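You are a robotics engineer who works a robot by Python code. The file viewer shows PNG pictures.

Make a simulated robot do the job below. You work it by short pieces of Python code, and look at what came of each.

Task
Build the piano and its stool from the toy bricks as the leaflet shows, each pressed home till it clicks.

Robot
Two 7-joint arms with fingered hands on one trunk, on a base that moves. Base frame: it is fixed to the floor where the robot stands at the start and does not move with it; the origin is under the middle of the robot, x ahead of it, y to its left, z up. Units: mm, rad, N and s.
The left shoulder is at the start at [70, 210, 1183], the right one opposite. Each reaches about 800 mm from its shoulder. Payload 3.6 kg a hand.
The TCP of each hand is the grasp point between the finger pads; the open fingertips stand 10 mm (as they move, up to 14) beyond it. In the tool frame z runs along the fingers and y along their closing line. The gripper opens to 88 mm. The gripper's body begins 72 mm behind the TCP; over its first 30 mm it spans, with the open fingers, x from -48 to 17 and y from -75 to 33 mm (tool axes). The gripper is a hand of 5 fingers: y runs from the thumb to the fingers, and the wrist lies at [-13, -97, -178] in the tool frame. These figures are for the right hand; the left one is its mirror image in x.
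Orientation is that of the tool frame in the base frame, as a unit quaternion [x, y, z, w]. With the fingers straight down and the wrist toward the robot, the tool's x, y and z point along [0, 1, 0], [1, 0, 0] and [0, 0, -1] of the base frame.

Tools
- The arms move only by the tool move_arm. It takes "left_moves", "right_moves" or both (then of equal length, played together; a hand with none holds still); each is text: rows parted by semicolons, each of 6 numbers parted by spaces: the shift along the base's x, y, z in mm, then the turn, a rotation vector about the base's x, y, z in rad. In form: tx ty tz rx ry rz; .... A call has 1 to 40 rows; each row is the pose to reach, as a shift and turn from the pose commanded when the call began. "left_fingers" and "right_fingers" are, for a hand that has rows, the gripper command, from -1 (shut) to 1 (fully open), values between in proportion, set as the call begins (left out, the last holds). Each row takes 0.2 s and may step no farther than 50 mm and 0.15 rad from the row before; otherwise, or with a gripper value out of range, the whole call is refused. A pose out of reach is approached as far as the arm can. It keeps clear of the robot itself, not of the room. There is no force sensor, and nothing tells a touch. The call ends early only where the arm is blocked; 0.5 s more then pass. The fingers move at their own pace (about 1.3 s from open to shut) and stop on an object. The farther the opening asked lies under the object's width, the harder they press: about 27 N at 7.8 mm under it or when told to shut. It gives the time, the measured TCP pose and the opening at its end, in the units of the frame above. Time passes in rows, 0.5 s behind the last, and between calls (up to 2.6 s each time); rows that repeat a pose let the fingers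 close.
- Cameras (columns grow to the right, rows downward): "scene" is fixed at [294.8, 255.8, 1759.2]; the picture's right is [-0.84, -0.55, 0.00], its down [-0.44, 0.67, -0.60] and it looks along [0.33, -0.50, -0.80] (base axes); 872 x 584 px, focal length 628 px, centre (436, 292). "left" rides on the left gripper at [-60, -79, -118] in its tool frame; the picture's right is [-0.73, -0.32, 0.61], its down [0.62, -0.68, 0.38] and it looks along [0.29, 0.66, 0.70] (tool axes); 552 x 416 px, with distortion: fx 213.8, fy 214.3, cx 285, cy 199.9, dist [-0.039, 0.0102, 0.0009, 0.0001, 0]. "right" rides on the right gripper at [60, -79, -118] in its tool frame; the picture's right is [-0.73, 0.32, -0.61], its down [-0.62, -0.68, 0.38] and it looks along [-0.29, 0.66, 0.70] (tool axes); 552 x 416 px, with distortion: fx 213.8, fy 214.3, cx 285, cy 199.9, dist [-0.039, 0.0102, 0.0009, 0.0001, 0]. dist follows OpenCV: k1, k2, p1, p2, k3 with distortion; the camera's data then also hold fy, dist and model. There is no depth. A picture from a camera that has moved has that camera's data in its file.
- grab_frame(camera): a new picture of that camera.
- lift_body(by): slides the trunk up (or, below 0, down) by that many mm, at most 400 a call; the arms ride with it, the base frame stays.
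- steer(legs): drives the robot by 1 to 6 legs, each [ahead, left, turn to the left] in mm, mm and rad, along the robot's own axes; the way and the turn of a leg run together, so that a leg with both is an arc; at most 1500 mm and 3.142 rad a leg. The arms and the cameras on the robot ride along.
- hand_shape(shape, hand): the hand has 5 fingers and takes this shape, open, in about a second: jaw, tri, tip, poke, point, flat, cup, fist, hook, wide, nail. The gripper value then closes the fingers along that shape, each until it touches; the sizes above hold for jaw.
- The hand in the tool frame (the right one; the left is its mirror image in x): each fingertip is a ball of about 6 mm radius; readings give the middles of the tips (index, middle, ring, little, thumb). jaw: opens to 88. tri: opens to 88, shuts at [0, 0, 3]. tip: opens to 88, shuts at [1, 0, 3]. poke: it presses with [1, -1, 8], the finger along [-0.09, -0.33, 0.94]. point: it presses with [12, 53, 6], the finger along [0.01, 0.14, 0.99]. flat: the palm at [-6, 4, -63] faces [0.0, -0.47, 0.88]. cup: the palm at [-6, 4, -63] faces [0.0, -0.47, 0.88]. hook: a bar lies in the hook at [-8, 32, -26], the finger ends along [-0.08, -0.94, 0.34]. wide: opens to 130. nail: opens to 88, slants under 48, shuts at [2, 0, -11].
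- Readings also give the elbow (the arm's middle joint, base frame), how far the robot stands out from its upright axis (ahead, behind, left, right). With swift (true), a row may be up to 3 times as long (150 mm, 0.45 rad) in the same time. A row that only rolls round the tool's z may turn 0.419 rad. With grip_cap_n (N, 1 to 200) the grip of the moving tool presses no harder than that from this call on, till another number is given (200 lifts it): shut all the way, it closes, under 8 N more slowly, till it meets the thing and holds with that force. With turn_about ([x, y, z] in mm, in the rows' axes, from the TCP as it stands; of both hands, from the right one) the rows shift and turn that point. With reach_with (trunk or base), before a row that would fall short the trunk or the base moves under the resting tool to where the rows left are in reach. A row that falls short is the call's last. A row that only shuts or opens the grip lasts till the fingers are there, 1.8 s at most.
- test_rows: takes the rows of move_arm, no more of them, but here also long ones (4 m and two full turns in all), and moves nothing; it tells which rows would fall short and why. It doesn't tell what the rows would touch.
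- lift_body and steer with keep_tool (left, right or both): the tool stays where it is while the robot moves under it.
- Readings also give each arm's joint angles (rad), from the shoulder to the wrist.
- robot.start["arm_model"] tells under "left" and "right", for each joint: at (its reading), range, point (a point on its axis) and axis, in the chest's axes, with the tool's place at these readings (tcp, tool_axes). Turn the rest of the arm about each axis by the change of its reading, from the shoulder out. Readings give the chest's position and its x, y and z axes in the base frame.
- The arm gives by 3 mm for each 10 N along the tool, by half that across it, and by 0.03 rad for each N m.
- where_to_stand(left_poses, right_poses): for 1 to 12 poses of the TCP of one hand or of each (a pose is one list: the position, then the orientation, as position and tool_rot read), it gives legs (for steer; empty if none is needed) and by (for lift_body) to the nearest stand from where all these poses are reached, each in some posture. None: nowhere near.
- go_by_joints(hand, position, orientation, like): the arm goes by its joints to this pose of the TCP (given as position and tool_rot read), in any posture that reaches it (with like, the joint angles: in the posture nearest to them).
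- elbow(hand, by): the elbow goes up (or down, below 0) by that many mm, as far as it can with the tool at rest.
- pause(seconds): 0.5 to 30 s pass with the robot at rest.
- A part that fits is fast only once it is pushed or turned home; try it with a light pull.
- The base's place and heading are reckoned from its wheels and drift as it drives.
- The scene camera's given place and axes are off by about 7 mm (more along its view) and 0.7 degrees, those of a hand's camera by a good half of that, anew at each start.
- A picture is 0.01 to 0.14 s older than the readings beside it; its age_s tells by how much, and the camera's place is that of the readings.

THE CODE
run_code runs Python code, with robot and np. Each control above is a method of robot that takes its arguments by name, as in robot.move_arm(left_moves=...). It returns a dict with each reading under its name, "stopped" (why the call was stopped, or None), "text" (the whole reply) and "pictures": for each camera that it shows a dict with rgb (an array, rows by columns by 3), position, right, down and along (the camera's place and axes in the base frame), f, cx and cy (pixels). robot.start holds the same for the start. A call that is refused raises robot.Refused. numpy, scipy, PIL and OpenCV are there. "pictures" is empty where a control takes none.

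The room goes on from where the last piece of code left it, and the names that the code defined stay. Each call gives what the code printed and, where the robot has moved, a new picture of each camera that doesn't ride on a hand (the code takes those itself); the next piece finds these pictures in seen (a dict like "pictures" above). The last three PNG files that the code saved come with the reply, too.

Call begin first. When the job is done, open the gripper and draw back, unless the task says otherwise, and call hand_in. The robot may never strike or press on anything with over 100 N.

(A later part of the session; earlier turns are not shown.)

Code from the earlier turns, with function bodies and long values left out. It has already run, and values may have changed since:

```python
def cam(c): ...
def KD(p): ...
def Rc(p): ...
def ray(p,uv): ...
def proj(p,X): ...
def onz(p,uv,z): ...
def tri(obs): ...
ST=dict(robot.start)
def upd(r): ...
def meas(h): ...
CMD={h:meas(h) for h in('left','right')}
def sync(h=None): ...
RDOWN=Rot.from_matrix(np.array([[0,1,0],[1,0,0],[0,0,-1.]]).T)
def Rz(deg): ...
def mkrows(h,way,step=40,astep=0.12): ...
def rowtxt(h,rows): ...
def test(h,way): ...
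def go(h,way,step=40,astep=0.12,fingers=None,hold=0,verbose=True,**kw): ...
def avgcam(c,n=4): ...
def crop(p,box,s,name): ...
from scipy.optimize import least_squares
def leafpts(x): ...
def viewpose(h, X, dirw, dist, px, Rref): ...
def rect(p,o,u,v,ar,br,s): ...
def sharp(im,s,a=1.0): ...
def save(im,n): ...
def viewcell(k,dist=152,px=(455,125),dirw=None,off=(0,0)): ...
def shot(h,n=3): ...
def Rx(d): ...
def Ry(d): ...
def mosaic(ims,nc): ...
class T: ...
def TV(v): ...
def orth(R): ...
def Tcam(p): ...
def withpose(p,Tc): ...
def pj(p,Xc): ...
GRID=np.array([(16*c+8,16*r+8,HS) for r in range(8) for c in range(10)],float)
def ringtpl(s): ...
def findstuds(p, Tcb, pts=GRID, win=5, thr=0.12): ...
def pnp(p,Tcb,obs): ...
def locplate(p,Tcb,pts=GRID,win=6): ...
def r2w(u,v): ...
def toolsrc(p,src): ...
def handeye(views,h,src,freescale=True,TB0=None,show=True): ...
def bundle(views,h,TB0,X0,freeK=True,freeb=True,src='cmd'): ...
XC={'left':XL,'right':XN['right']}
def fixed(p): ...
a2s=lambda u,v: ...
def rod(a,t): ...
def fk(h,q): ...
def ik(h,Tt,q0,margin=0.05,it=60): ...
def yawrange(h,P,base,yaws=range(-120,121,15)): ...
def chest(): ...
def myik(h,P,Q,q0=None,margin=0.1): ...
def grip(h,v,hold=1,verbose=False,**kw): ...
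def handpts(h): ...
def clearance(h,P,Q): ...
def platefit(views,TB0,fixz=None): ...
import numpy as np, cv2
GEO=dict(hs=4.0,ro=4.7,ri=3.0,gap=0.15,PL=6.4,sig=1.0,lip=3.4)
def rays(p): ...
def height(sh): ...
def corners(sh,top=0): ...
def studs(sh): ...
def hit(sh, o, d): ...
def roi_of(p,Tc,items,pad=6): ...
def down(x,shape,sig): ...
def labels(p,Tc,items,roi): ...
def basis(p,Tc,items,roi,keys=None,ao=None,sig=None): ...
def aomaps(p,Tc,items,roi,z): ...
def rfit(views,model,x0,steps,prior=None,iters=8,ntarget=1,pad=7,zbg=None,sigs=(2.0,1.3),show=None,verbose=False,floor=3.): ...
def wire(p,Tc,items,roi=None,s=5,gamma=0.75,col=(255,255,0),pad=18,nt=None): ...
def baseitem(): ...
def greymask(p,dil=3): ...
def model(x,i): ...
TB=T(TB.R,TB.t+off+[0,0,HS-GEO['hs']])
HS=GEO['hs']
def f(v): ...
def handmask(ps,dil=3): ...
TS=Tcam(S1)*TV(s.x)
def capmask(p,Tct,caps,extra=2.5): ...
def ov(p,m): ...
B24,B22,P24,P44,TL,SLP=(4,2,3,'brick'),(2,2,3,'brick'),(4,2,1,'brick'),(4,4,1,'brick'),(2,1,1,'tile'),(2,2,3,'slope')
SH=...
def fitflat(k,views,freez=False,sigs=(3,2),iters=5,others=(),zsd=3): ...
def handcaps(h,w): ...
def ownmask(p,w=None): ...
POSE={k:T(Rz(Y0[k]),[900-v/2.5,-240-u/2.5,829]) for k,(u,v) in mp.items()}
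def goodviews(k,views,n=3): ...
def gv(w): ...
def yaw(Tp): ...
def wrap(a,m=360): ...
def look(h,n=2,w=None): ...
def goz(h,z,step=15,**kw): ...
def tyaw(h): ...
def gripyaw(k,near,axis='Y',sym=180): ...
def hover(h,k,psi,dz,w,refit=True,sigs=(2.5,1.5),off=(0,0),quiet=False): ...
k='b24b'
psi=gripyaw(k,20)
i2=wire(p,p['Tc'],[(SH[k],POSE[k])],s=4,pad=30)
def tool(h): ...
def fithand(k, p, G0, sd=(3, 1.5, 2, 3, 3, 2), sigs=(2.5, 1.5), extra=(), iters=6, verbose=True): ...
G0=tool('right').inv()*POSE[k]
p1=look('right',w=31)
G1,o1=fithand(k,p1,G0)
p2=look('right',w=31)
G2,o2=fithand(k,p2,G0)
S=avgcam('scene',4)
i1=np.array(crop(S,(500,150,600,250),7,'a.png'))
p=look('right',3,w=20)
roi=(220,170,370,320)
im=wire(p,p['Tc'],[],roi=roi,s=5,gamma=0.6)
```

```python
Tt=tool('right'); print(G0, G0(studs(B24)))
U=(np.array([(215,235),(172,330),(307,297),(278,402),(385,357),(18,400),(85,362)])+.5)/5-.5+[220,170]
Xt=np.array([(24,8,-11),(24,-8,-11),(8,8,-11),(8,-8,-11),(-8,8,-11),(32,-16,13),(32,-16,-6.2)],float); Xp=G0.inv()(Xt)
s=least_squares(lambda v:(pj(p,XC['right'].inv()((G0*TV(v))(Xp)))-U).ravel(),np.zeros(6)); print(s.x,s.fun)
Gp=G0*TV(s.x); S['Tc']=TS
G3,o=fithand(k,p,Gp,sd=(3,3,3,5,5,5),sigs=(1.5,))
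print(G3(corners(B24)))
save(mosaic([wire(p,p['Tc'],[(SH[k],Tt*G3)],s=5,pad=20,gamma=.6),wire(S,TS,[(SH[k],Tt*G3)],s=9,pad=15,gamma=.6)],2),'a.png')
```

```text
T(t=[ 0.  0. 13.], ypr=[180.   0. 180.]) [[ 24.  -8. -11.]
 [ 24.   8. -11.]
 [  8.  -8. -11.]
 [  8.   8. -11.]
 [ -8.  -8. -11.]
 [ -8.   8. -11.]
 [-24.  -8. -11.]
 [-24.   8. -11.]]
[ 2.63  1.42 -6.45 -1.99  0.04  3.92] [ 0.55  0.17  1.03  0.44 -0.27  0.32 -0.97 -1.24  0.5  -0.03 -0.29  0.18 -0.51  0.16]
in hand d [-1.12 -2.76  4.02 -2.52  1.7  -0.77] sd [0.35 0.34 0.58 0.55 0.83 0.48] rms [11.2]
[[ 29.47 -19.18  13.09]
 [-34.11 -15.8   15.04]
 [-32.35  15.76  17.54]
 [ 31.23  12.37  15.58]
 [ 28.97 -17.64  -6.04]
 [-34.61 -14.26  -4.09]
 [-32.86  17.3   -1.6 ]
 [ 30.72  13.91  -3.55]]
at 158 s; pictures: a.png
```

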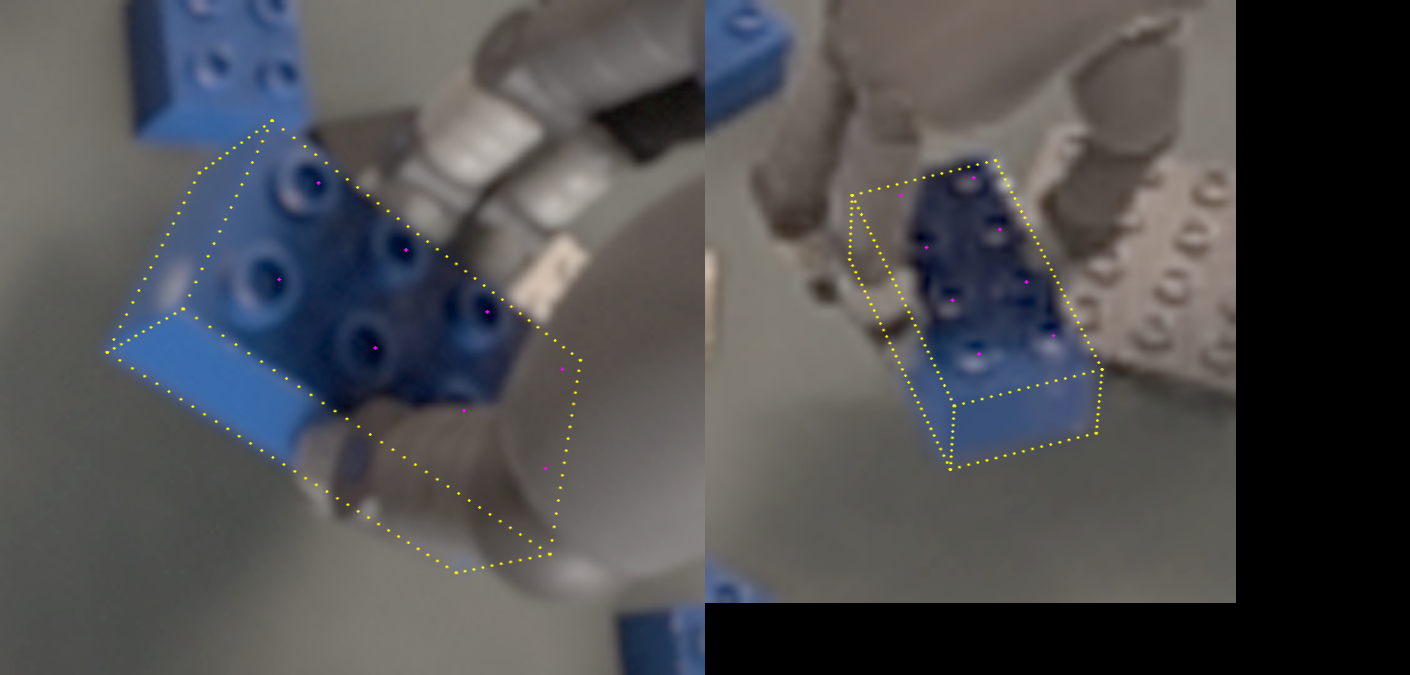

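```python
goz('right',846,hold=1); ims=[]
for cap in(8,3):
    grip('right',-1,hold=4,grip_cap_n=cap); print('cap',cap,ST['right_grip_width'],ST['right_fingertips'][:2],ST['right_fingertips'][4]); ims.append(look('right',1)['rgb'][170:320,220:370])
for w in(22,28,34,48):
    grip('right',gv(w),hold=3,grip_cap_n=15); print('w',w,ST['right_grip_width'],ST['right_fingertips'][:2],ST['right_fingertips'][4]); ims.append(look('right',1)['rgb'][170:320,220:370])
save((255*(cv2.resize(mosaic(ims,3),None,fx=3.3,fy=3.3,interpolation=cv2.INTER_CUBIC)/255)**0.6).astype(np.uint8),'a.png')
```

```text
right at [ 582.7 -526.6  845.6] err [-0.51  0.07 -0.4 ] rot err [-0.04 -0.11  0.22] w 14.9 t 159.2
cap 8 14.2 [[7.6, 12.6, 3.6], [-7.7, 14.5, 4.0]] [-0.7, -18.6, 3.2]
cap 3 16.5 [[7.6, 12.6, 3.6], [-8.4, 14.5, 4.1]] [-1.0, -19.7, 3.4]
w 22 26.0 [[7.8, 17.7, 2.5], [-6.4, 19.5, 3.4]] [-1.1, -21.6, 4.1]
w 28 27.3 [[7.4, 19.5, 3.2], [-7.2, 20.4, 3.0]] [-0.6, -19.7, 3.4]
w 34 34.5 [[7.3, 23.2, 3.0], [-7.8, 22.9, 2.6]] [0.5, -23.6, 1.6]
w 48 47.4 [[8.5, 30.0, 4.7], [-7.3, 30.7, 2.9]] [0.7, -30.8, 1.6]
at 168 s; pictures: scene, a.png
```

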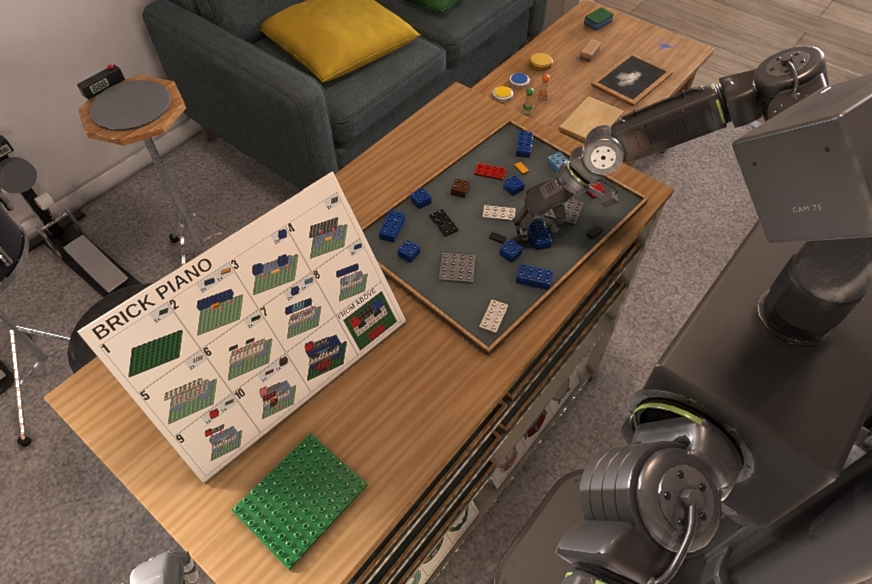

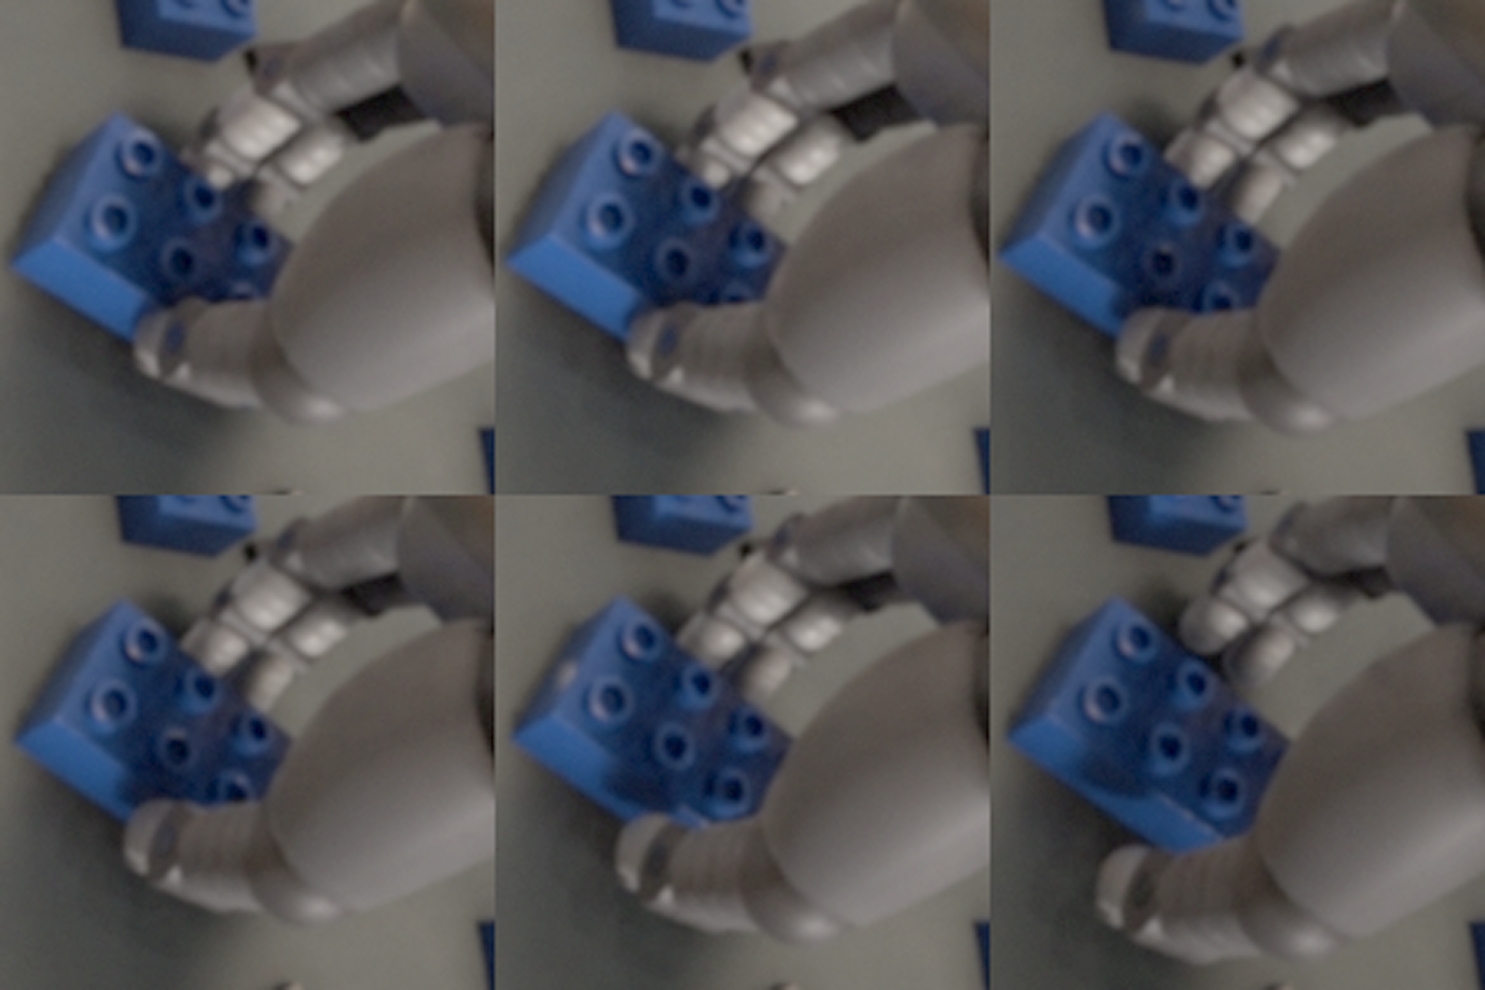

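```python
GEO['hs']=4.2
p=look('right'); fitflat(k,[p],sigs=(2.5,1.5))
go('right',[(POSE[k].t+[0,0,13],Rz(gripyaw(k,45))*RDOWN)],hold=1)
G0=tool('right').inv()*POSE[k]; ims=[]
grip('right',gv(28),hold=3,grip_cap_n=200); print(ST['right_grip_width'],ST['right_fingertips'][:2],ST['right_fingertips'][4])
p=look('right'); G,_=fithand(k,p,G0); ims.append(wire(p,p['Tc'],[(SH[k],tool('right')*G)],roi=(220,170,370,320),s=3.3,gamma=.6))
goz('right',853,step=5,hold=2); print(ST['right_grip_width'],ST['right_fingertips'][:2],ST['right_fingertips'][4])
p=look('right'); G,_=fithand(k,p,G0); ims.append(wire(p,p['Tc'],[(SH[k],tool('right')*G)],roi=(220,170,370,320),s=3.3,gamma=.6))
upd(robot.pause(seconds=5))
p=look('right'); G,_=fithand(k,p,G0); ims.append(wire(p,p['Tc'],[(SH[k],tool('right')*G)],roi=(220,170,370,320),s=3.3,gamma=.6))
save(mosaic(ims,3),'a.png')
```

```text
b24b T(t=[ 585.03 -526.18  830.3 ], ypr=[-45.5   0.    0. ]) d [1.82 0.48 0.12] sd [0.17 0.16 0.4 ] rms [9.2]
right at [ 585.  -526.7  842.4] err [-0.03 -0.52 -0.9 ] rot err [-0.15 -0.06  0.11] w 47.4 t 168.6
29.0 [[6.7, 20.4, 2.6], [-8.1, 20.4, 2.9]] [0.4, -21.8, 3.2]
in hand d [ 1.26 -0.43  0.7  -2.37  6.04  0.41] sd [0.4  0.56 0.85 0.9  0.96 0.7 ] rms [8.0]
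right at [ 585.3 -526.9  853.7] err [ 0.27 -0.72  0.7 ] rot err [-0.19 -0.17  0.06] w 28.2 t 171.7
28.2 [[7.1, 19.3, 2.3], [-8.1, 20.4, 2.9]] [1.1, -20.9, 2.4]
in hand d [ 1.91 -2.58 -4.28  1.73 10.66  1.75] sd [0.31 0.51 0.83 0.7  0.76 0.54] rms [8.2]
in hand d [ 2.12 -2.59 -4.4   1.56 10.43  1.84] sd [0.31 0.49 0.79 0.67 0.74 0.54] rms [8.3]
at 177 s; pictures: scene, a.png
```

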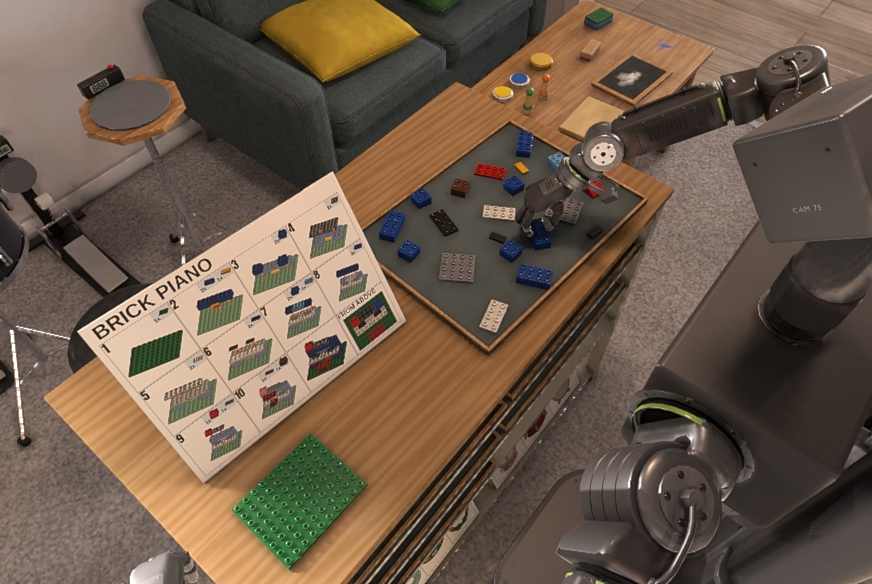

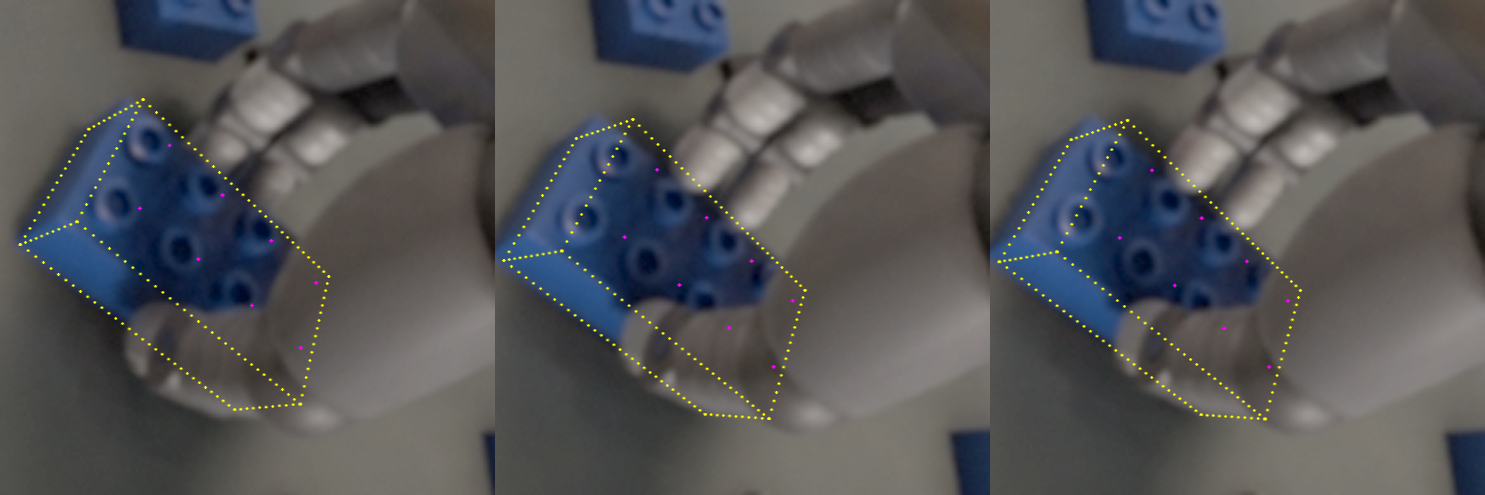

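```python
def tipsy(h):
    t=np.array(ST[h+'_fingertips']); return f"w {ST[h+'_grip_width']} idx {t[0]} mid {t[1]} th {t[4]}"
def g6(im,s=3,gm=.6): return (255*(cv2.resize(im,None,fx=s,fy=s,interpolation=cv2.INTER_CUBIC)/255)**gm).astype(np.uint8)
ims=[]
for w in(24,20):
    grip('right',gv(44),hold=2); goz('right',843.3,step=5,hold=1,verbose=False)
    grip('right',gv(w),hold=4); print(w,tipsy('right')); ims.append(look('right')['rgb'][170:320,220:370])
    goz('right',853,step=5,hold=2,verbose=False); print(w,tipsy('right')); ims.append(look('right')['rgb'][170:320,220:370])
    upd(robot.pause(seconds=4)); print(w,tipsy('right')); ims.append(look('right')['rgb'][170:320,220:370])
    goz('right',843.5,step=5,hold=1,verbose=False)
save(g6(mosaic(ims,3),3.2),'a.png')
```

```text
24 w 23.2 idx [ 7.2 19.1  3.8] mid [-7.1 18.9  3. ] th [ -0.5 -18.6   2.9]
24 w 23.9 idx [ 7.  16.1  2.8] mid [-7.5 17.1  3.6] th [  0.6 -16.1   1.4]
24 w 25.2 idx [ 8.  17.   2.8] mid [-7.5 17.1  3.6] th [  0.4 -16.4   2.4]
20 w 22.4 idx [ 7.4 17.1  2.9] mid [-7.5 17.5  2.6] th [  0.4 -18.2   3. ]
20 w 21.3 idx [ 8.3 16.6  2.5] mid [-7.5 17.5  2.6] th [ -0.6 -18.7   3. ]
20 w 20.6 idx [ 7.3 16.7  4.1] mid [-8.1 17.5  3.7] th [  0.  -16.7   3.1]
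at 199 s; pictures: scene, a.png
```

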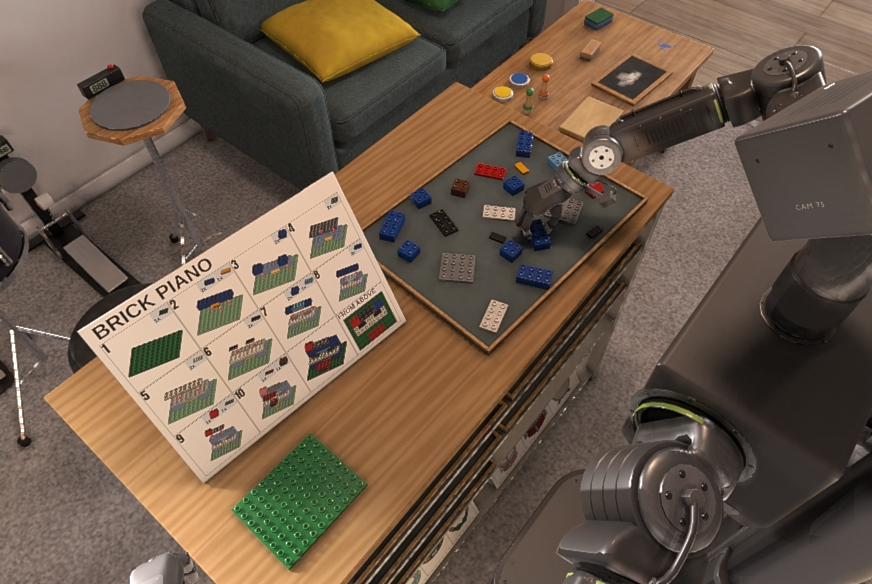

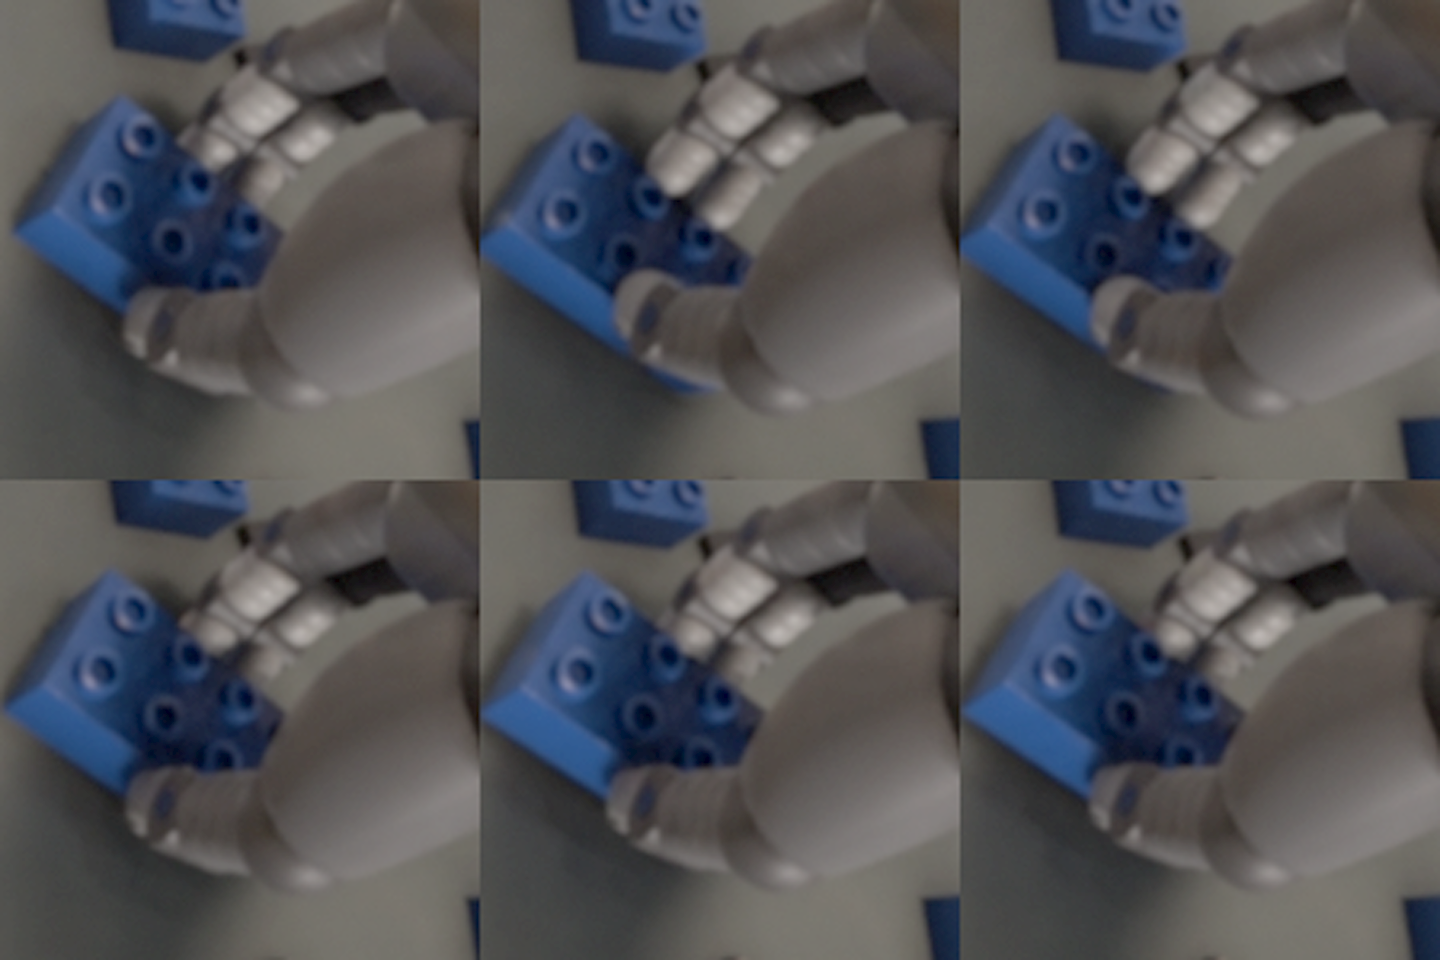

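```python
def sideview(h,k,dz=45,dx=45,sigs=(2.5,1.5),back=True):
    P0,Q0=CMD[h]; sx=-1 if h=='right' else 1
    up=np.r_[P0[:2],POSE[k].t[2]+dz]; go(h,[(up,None),(up+Q0.apply([sx*dx,0,0]),None)],step=25,hold=2,verbose=False)
    p=look(h); fitflat(k,[p],sigs=sigs)
    if back: go(h,[(up,None)],verbose=False)
    return p
grip('right',gv(56),hold=3)
p=sideview('right',k); ims=[wire(p,p['Tc'],[(SH[k],POSE[k])],s=3.5,gamma=.6)]
psi=gripyaw(k,45); Q=Rz(psi)*RDOWN; yh=Q.apply([0,1,0])
for sgn in(1,-1):
    c=POSE[k].t+[0,0,13]
    go('right',[(c+[0,0,32],Q),(c,Q)],step=12,verbose=False)
    go('right',[(c+yh*sgn*21,Q)],step=3,hold=2,verbose=False); Tp=tool('right'); print(tipsy('right'))
    go('right',[(c+yh*sgn*12,Q)],step=5,verbose=False)
    POSE[k]=T(POSE[k].R,POSE[k].t+yh*sgn*6)
    p=sideview('right',k,sigs=(3,3,1.5)); ims.append(wire(p,p['Tc'],[(SH[k],POSE[k])],s=3.5,gamma=.6))
    print('brick in tool at end of push',Tp.inv()*POSE[k])
save(mosaic(ims,3),'a.png')
```

```text
b24b T(t=[ 584.46 -523.28  830.3 ], ypr=[-43.99   0.     0.  ]) d [-0.57  2.91  1.5 ] sd [0.06 0.07 0.14] rms [6.6]
w 56.1 idx [ 6.7 34.2  2.8] mid [-6.  34.1  2.7] th [  0.7 -34.7   3.3]
b24b T(t=[ 591.09 -516.35  830.3 ], ypr=[-42.89   0.     0.  ]) d [2.46 2.61 1.1 ] sd [0.06 0.07 0.16] rms [7.1]
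brick in tool at end of push T(t=[  0.04 -11.42  13.  ], ypr=[178.9   0.  180. ])
w 56.4 idx [ 6.7 34.2  2.8] mid [-6.  34.1  2.7] th [  0.7 -34.7   3.3]
b24b T(t=[ 585.03 -522.45  830.3 ], ypr=[-43.38   0.     0.  ]) d [-1.89 -1.78 -0.49] sd [0.07 0.07 0.16] rms [7.0]
brick in tool at end of push T(t=[ 0.12 12.4  13.  ], ypr=[179.39   0.   180.  ])
at 215 s; pictures: scene, a.png
```

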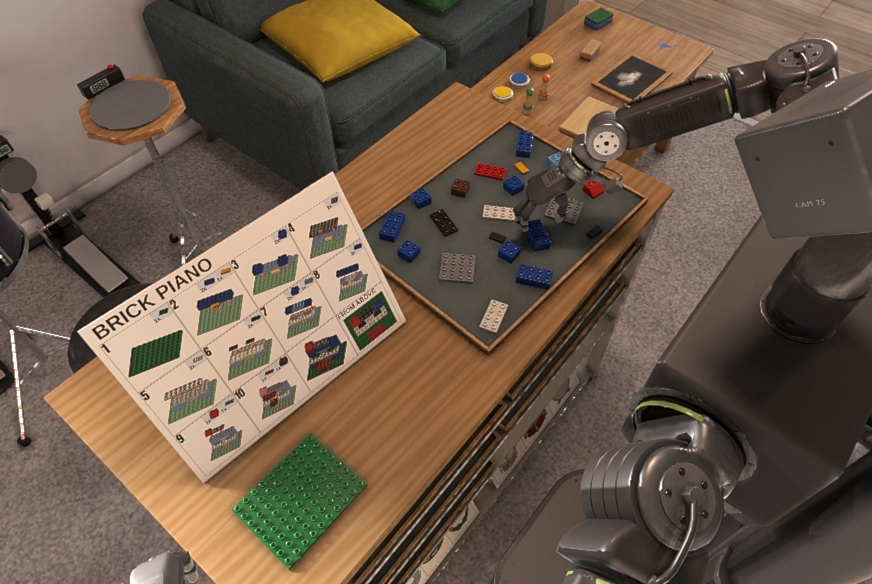

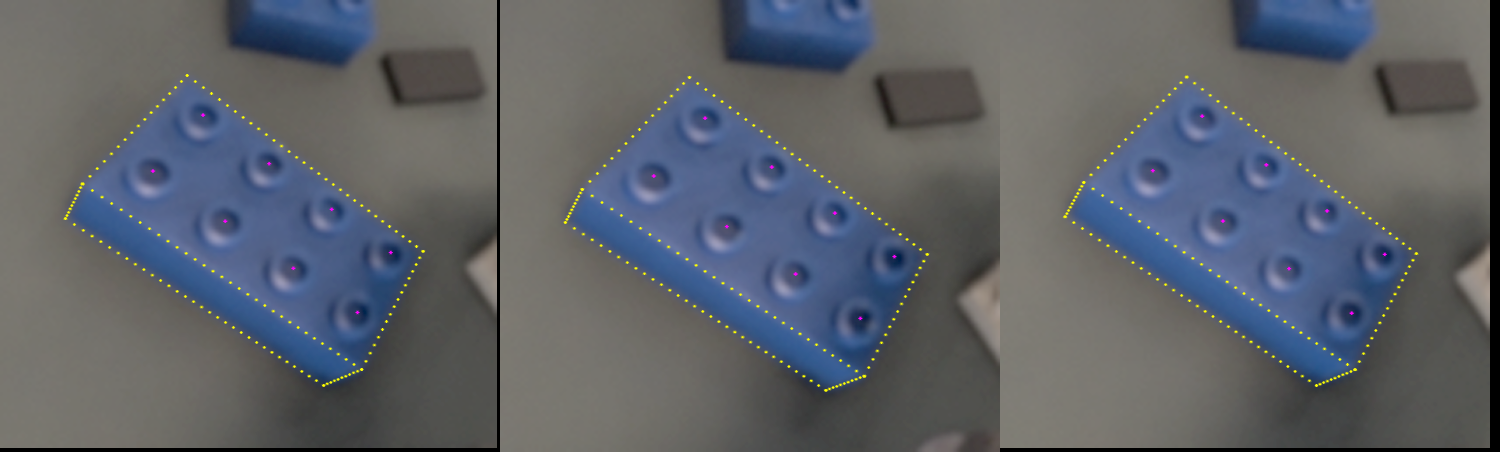

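```python
psi=gripyaw(k,45); Q=Rz(psi)*RDOWN; c=POSE[k].t+[0,0,13]
go('right',[(c+[0,0,32],Q),(c,Q)],step=12,fingers=gv(46),verbose=False)
grip('right',gv(20),hold=4); print(tipsy('right')); G0=tool('right').inv()*POSE[k]
goz('right',880,step=10,verbose=False); print(tipsy('right')); i0=look('right')['rgb'][170:320,220:370]
go('right',[((590,-420,920),Rz(20)*RDOWN),((590,-150,920),Rz(0)*RDOWN)],step=25,hold=1); print(tipsy('right')); i1=look('right')['rgb'][170:320,220:370]
save(g6(np.hstack([i0,i1]),3.2),'a.png')
X=CMD['right'][0]-[0,0,3]
for d,px,ref in (((0.1,-1,-0.25),(330,80),Rz(-80)),((0.1,-1,-0.35),(400,90),Rz(-60)),((0.1,-1,-0.35),(460,100),Rz(-40)),((0.1,-1,-0.35),(300,60),Rz(-90))):
    P,Q=viewpose('left',X,d,190,px,ref*RDOWN); print(P,Q.as_matrix()[:,2],clearance('left',P,Q),myik('left',P,Q) is not None,np.linalg.norm(T(Q,P)(handpts('left'))[:,None]-tool('right')(handpts('right'))[None],axis=2).min())
```

```text
w 23.7 idx [ 7.3 16.3  2.8] mid [-7.2 17.4  3.5] th [  0.2 -19.3   2.5]
w 22.0 idx [ 6.8 16.6  4.1] mid [-7.2 17.4  3.5] th [ -0.2 -17.8   2.1]
right at [ 588.8 -150.2  919.8] err [-1.2 -0.2 -0.2] rot err [ 0.08 -0.08 -0.  ] w 21.2 t 223.7
w 21.2 idx [ 6.6 16.   2.7] mid [-7.2 17.4  3.5] th [ -0.1 -17.8   2.6]
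[660.83 -56.8  873.86] [ 0.08 -0.3  -0.95] (36, 30) True 34.93356703479336
[671.63 -48.11 888.65] [ 0.06 -0.38 -0.92] (28, 42) True 48.84183371421665
[673.95 -36.03 882.06] [ 0.02 -0.48 -0.88] (18, 33) True 74.33721697620052
[659.19 -44.84 874.31] [ 0.09 -0.08 -0.99] (37, 39) True 32.65649875580445
at 224 s; pictures: scene, a.png
```

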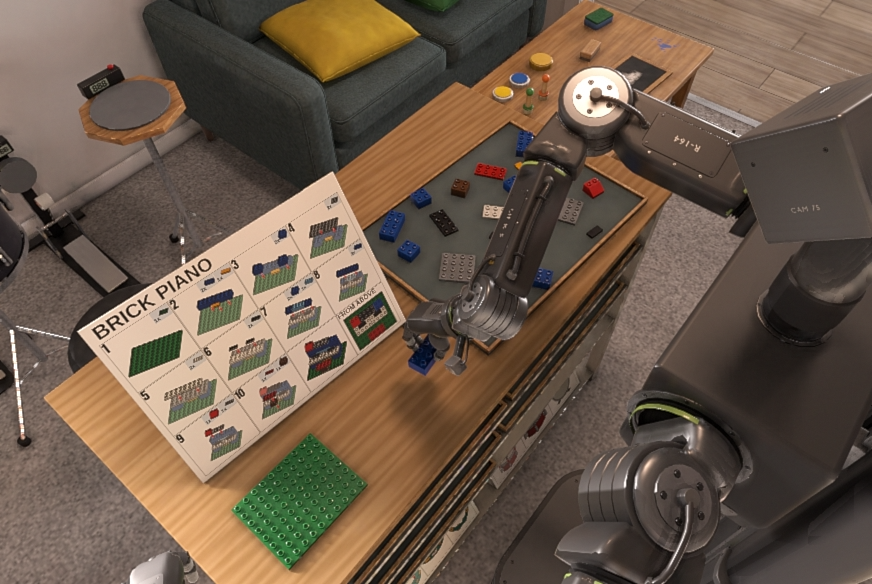

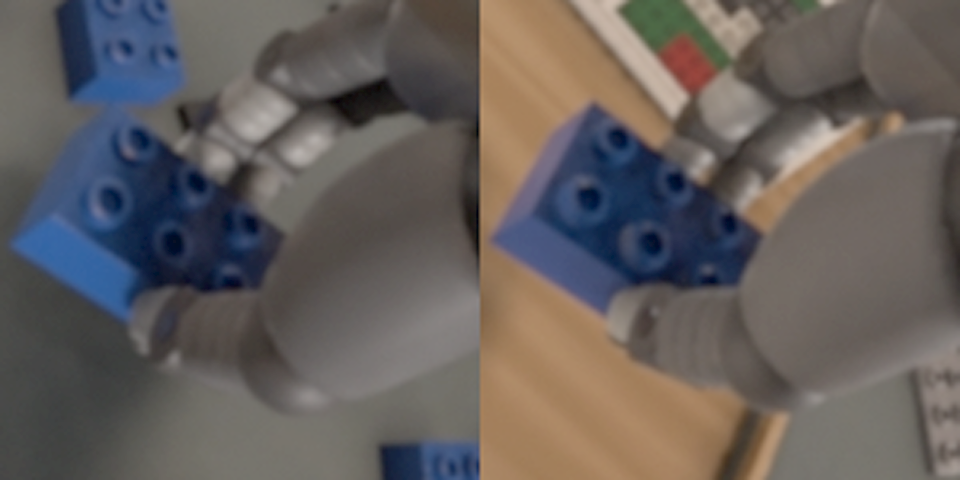

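```python
P,Q=viewpose('left',X,(0.05,-1,-0.35),205,(330,70),Rz(-85)*RDOWN); print(P,clearance('left',P,Q))
way=[((630,120,940),Q),(P,Q)]; print(test('left',way)[:200])
go('left',way,step=30,hold=2)
def upright(p,X,fov,s=8,up=(0,0,1)):
    # virtual upright camera looking at X; fov = half width in mm at X
    Tc=p['Tc']; d=np.array(X)-Tc.t; d/=np.linalg.norm(d); u=np.cross(d,up); u/=np.linalg.norm(u); v=np.cross(u,d)
    return rect(withpose(p,Tc),np.array(X,float),u,v,(-fov,fov),(-fov*0.75,fov*0.75),s)
pl=look('left',4); im=upright(pl,X,60,10); save((255*(im/255)**0.6).astype(np.uint8),'a.png')
```

```text
[667.72 -38.7  886.33] (38, 47)
every row is in reach
left fingertips at the last pose, as now bent (base frame): [[667.0, -61.0, 887.0], [680.0, -58.0, 887.0], [683.0, -19.0, 932.0], [692.0, -15.0, 937.0], [663.0, -19.0, 879.0]]
left at [666.9 -38.6 886.6] err [-0.82  0.1   0.27] rot err [ 0.07 -0.05  0.2 ] w 29.9 t 227.0
at 227 s; pictures: scene, a.png
```

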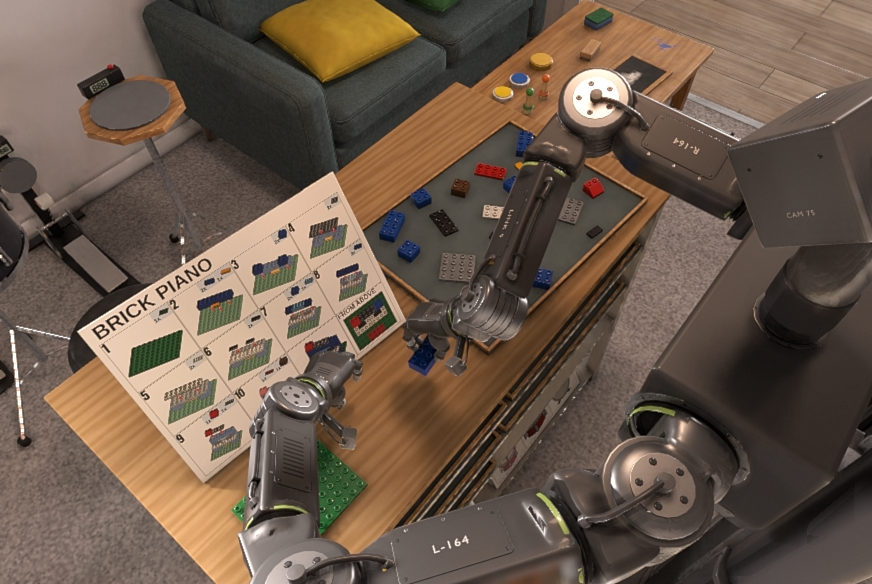

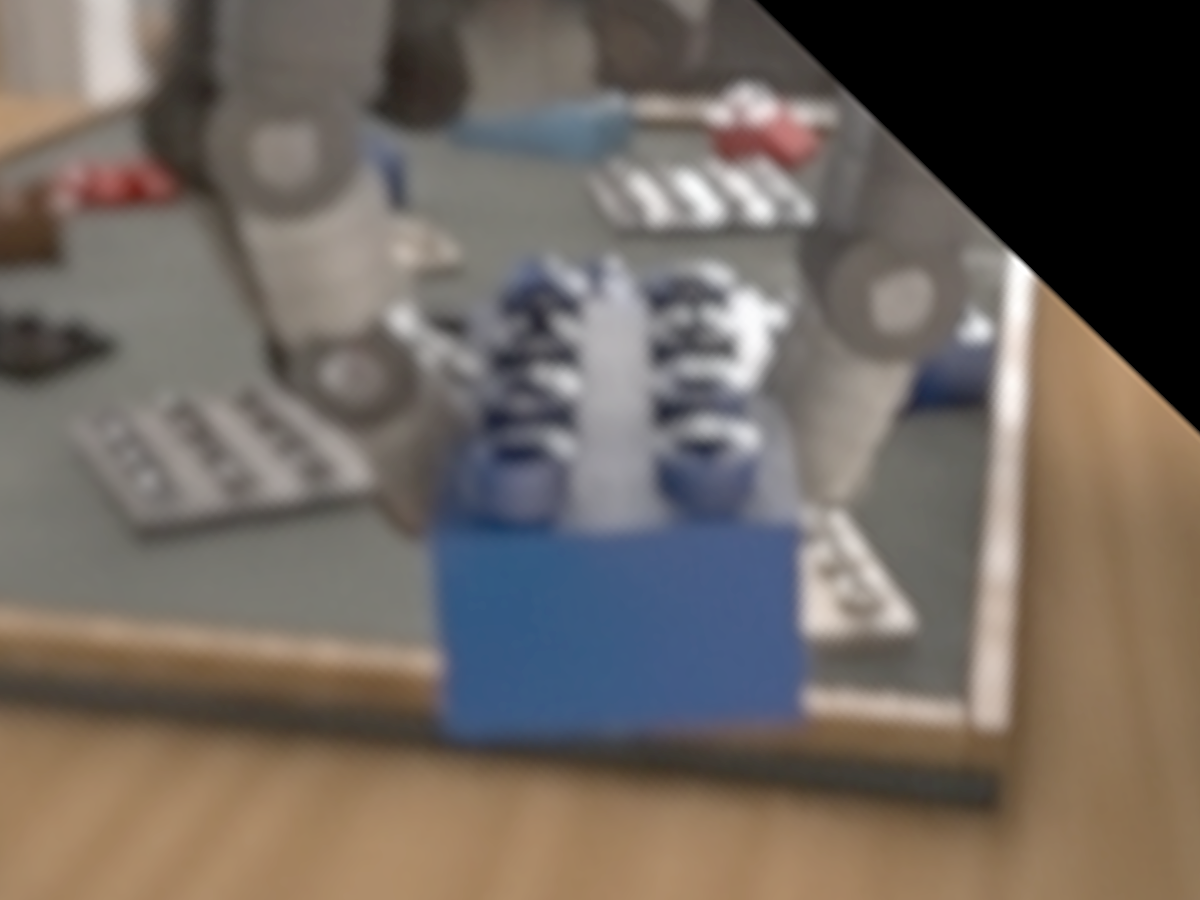

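```python
go('left',[(CMD['left'][0]+[0,20,0],None)],verbose=False)
PSI=yaw(TB)+90
go('right',[((600,-140,880),Rz(PSI)*RDOWN),((600,-140,845),None)],step=20,verbose=False); goz('right',836,step=3,hold=2)
POSE[k]=tool('right')*G0
grip('right',gv(48),hold=2); goz('right',900,verbose=False)
go('right',[((600,-190,885),None)],hold=2,verbose=False)
pr=look('right',3); pl=look('left',3)
POSE[k]=T(Rz(yaw(POSE[k])),np.r_[POSE[k].t[:2],822.5])
fitflat(k,[pr,pl],True,sigs=(3,3,1.5)); 
P0=POSE[k]
for p in(pr,pl): POSE[k]=P0; fitflat(k,[p],True,sigs=())
POSE[k]=P0
save(mosaic([wire(p,p['Tc'],[(SH[k],POSE[k])],s=s,gamma=.6,pad=10) for p,s in((pr,5),(pl,8))],2),'a.png')
```

```text
right at [ 600.1 -139.2  836.1] err [0.1 0.8 0.1] rot err [-0.07  0.25  0.31] w 20.4 t 230.5
b24b T(t=[ 601.   -140.    821.97], ypr=[-95.43   0.     0.  ]) d [ 1.   -0.    1.2  -0.53] sd [0.1  0.07 0.16 0.19] rms [6.8, 12.5]
b24b T(t=[ 601.19 -140.05  822.01], ypr=[-95.43   0.     0.  ]) d [ 0.19 -0.04  0.    0.04] sd [0.16 0.07 0.16 0.33] rms [6.7]
b24b T(t=[ 599.09 -140.35  821.25], ypr=[-95.4   0.    0. ]) d [-1.91 -0.35  0.03 -0.72] sd [0.16 0.55 0.32 0.43] rms [10.2]
at 235 s; pictures: scene, a.png
```

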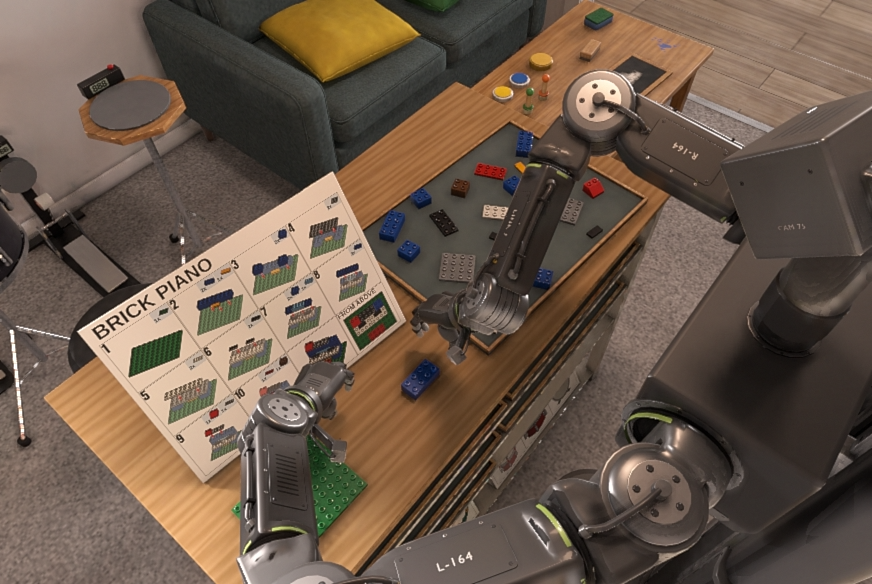

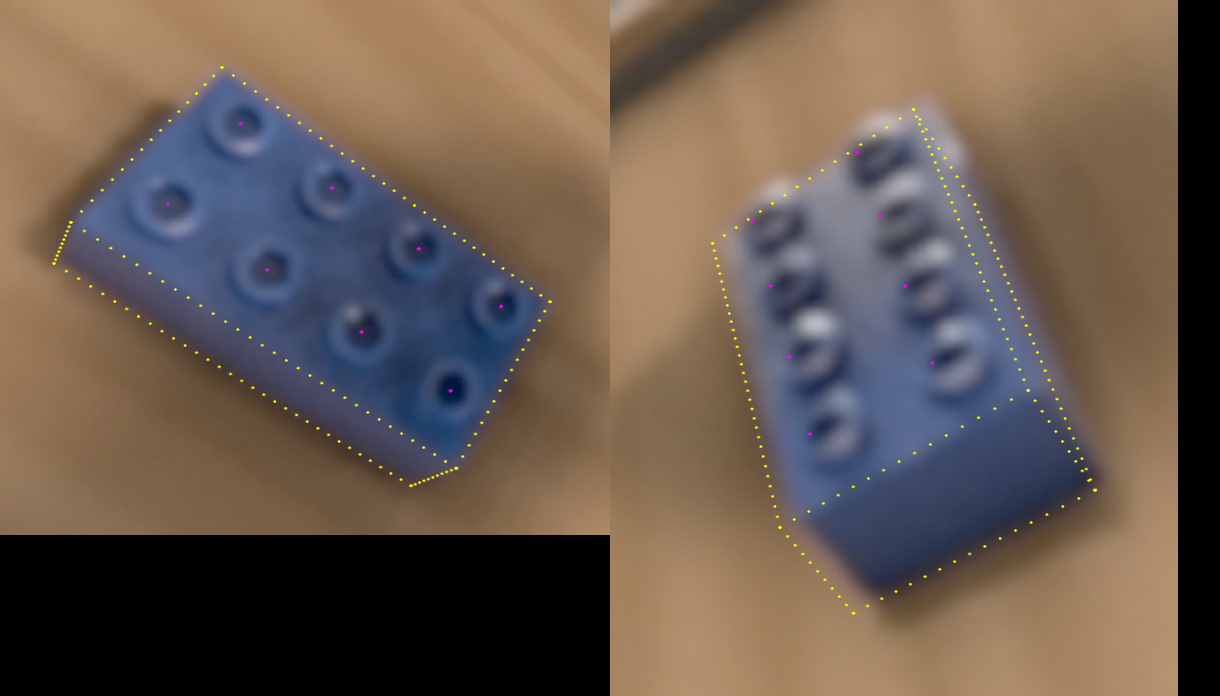

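```python
TB=T(TB.R,TB.t+[0,0,HS-4.2]); HS=4.2; GRID[:,2]=HS; ZD=821.8
c=POSE[k].t.copy(); zt=ZD+19.2+4.2+9.3
go('right',[(np.r_[c[:2],875],Rz(gripyaw(k,0))*RDOWN)],fingers=gv(6),hold=3); print(tipsy('right'))
ims=[]
for d in(-2,2,4,6,8,10,12,14):
    goz('right',zt-d,step=4,hold=1,verbose=False); m=meas('right')[0]; e=m-CMD['right'][0]
    print(d,'err',e,'F~',round(e[2]/0.3),tipsy('right'))
    if d in(-2,8,14): pl=look('left'); ims.append(upright(pl,c+[0,0,22],40,6))
    if e[2]>8: break
goz('right',875,verbose=False)
save(g6(np.hstack(ims),1),'a.png')
```

```text
right at [ 600.5 -141.1  873.8] err [-0.5 -1.1 -1.2] rot err [ 0.15 -0.17  0.16] w 7.2 t 236.5
w 7.2 idx [7.4 7.2 3.9] mid [-6.8  7.5  2.6] th [-0.5 -7.   0.7]
-2 err [-0.4  0.5 -0.6] F~ -2 w 6.6 idx [6.9 9.3 3. ] mid [-6.7  8.5  2.6] th [-0.8 -9.6  1.7]
2 err [-0.3  0.7  1.6] F~ 5 w 6.7 idx [6.9 9.3 3. ] mid [-6.7  8.5  2.6] th [-0.8 -9.6  1.7]
4 err [-0.3  0.3  3.4] F~ 11 w 7.0 idx [8.2 8.2 3.8] mid [-6.7  8.5  2.6] th [-0.8 -9.6  1.7]
6 err [-0.   0.7  5.2] F~ 17 w 7.4 idx [7.3 9.3 2.9] mid [-6.7  8.5  2.6] th [-0.8 -9.6  1.7]
8 err [ 1.1 -0.9  5.9] F~ 20 w 6.7 idx [7.2 6.8 3. ] mid [-6.7  8.5  2.6] th [-0.8 -9.6  1.7]
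10 err [-0.5  0.7  9.3] F~ 31 w 4.2 idx [7.  9.  3.3] mid [-8.3  9.4  3.6] th [-0.6 -9.2  2.6]
at 243 s; pictures: scene, a.png
```

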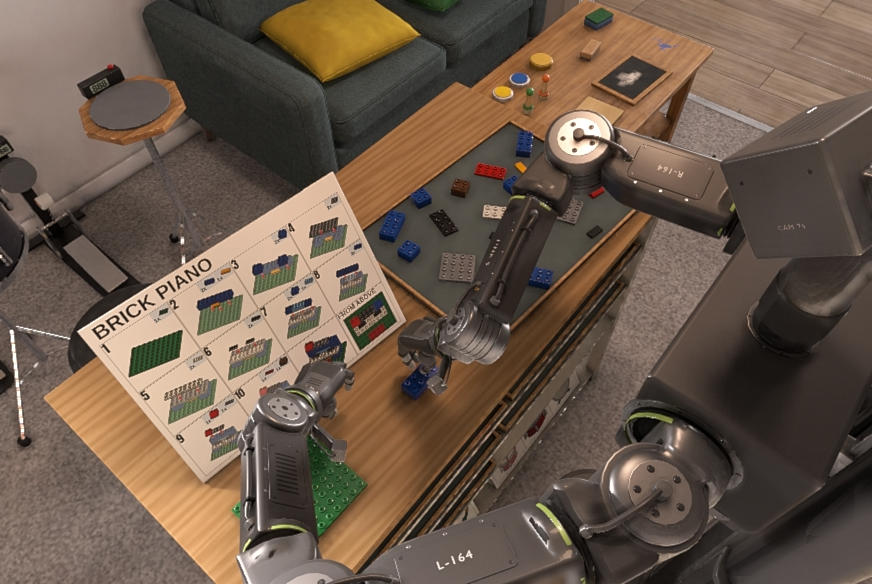

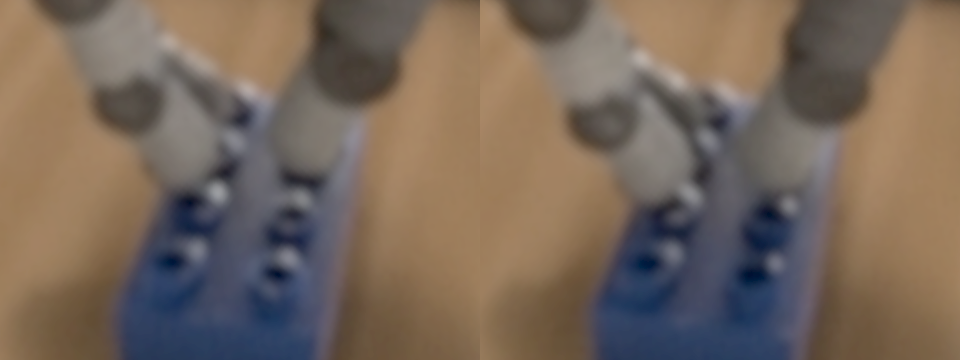

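```python
ims=[]
for hc in(19,16,13,7.5):
    go('right',[(np.r_[c[:2],865],None)],fingers=gv(50),hold=3,verbose=False)
    goz('right',ZD+hc+3,step=10,verbose=False)
    grip('right',gv(34),hold=2); grip('right',gv(16),hold=5,grip_cap_n=7); t=np.array(ST['right_fingertips'])
    print(hc,'gap',round(t[:2,1].mean()-t[4,1]-12.6,1),tipsy('right'))
    pl=look('left'); ims.append(upright(pl,c+[0,0,18],35,5.5))
    grip('right',gv(50),hold=3)
goz('right',875,verbose=False)
save(g6(np.hstack(ims),1),'a.png')
```

```text
19 gap 27.2 w 26.1 idx [ 6.6 19.8  3.3] mid [-6.5 20.   2.9] th [ -0.7 -19.9   2.6]
16 gap 28.3 w 28.4 idx [ 7.  19.6  3.1] mid [-6.9 18.8  3.4] th [  0.1 -21.7   2.3]
13 gap 27.2 w 26.5 idx [ 7.9 18.6  4.3] mid [-7.5 19.3  2.7] th [  0.  -20.8   1.4]
7.5 gap 27.3 w 28.6 idx [ 7.6 19.1  2.8] mid [-7.8 20.3  3.7] th [ -0.2 -20.2   2.2]
at 273 s; pictures: scene, a.png
```

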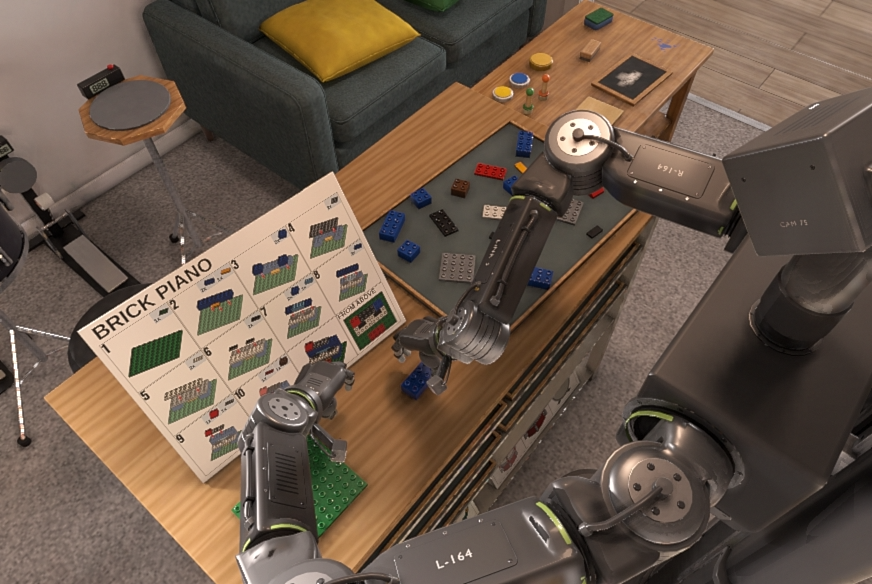

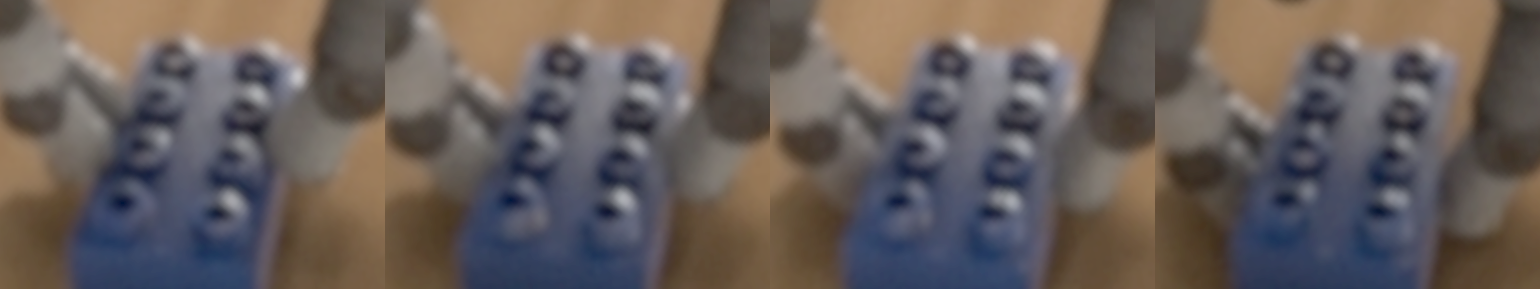

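```python
ims=[]
goz('right',ZD+11+3,step=10,verbose=False)
grip('right',gv(36),hold=2); t0=ST['clock']; grip('right',-1,hold=3,grip_cap_n=7); print(ST['clock']-t0,tipsy('right'))
pl=look('left'); ims.append(upright(pl,c+[0,0,25],40,4.8)); i1=[look('right')['rgb'][170:320,220:370]]
grip('right',-1,hold=5); print(ST['clock']-t0,tipsy('right'))
goz('right',ZD+14+16,step=8,hold=1,verbose=False); print(tipsy('right'))
pl=look('left'); ims.append(upright(pl,c+[0,0,25],40,4.8)); i1+=[look('right')['rgb'][170:320,220:370]]
upd(robot.pause(seconds=8)); print(tipsy('right'))
pl=look('left'); ims.append(upright(pl,c+[0,0,25],40,4.8)); i1+=[look('right')['rgb'][170:320,220:370]]
save(np.vstack([g6(np.hstack(ims),1),cv2.resize(g6(np.hstack(i1),3),(384*3,384))]),'a.png')
```

```text
1.6000000000000227 w 24.8 idx [ 7.6 19.1  3.8] mid [-7.5 19.6  3.6] th [ -0.1 -21.9   2.7]
3.0 w 25.6 idx [ 7.6 19.1  3.8] mid [-7.8 19.1  3.1] th [ -0.1 -21.9   2.7]
w 25.5 idx [ 7.6 19.1  3.8] mid [-7.8 19.1  3.1] th [ -0.1 -21.9   2.7]
w 27.0 idx [ 8.6 18.9  2.6] mid [-7.4 20.2  3.1] th [ -0.3 -19.9   2. ]
at 288 s; pictures: scene, a.png
```

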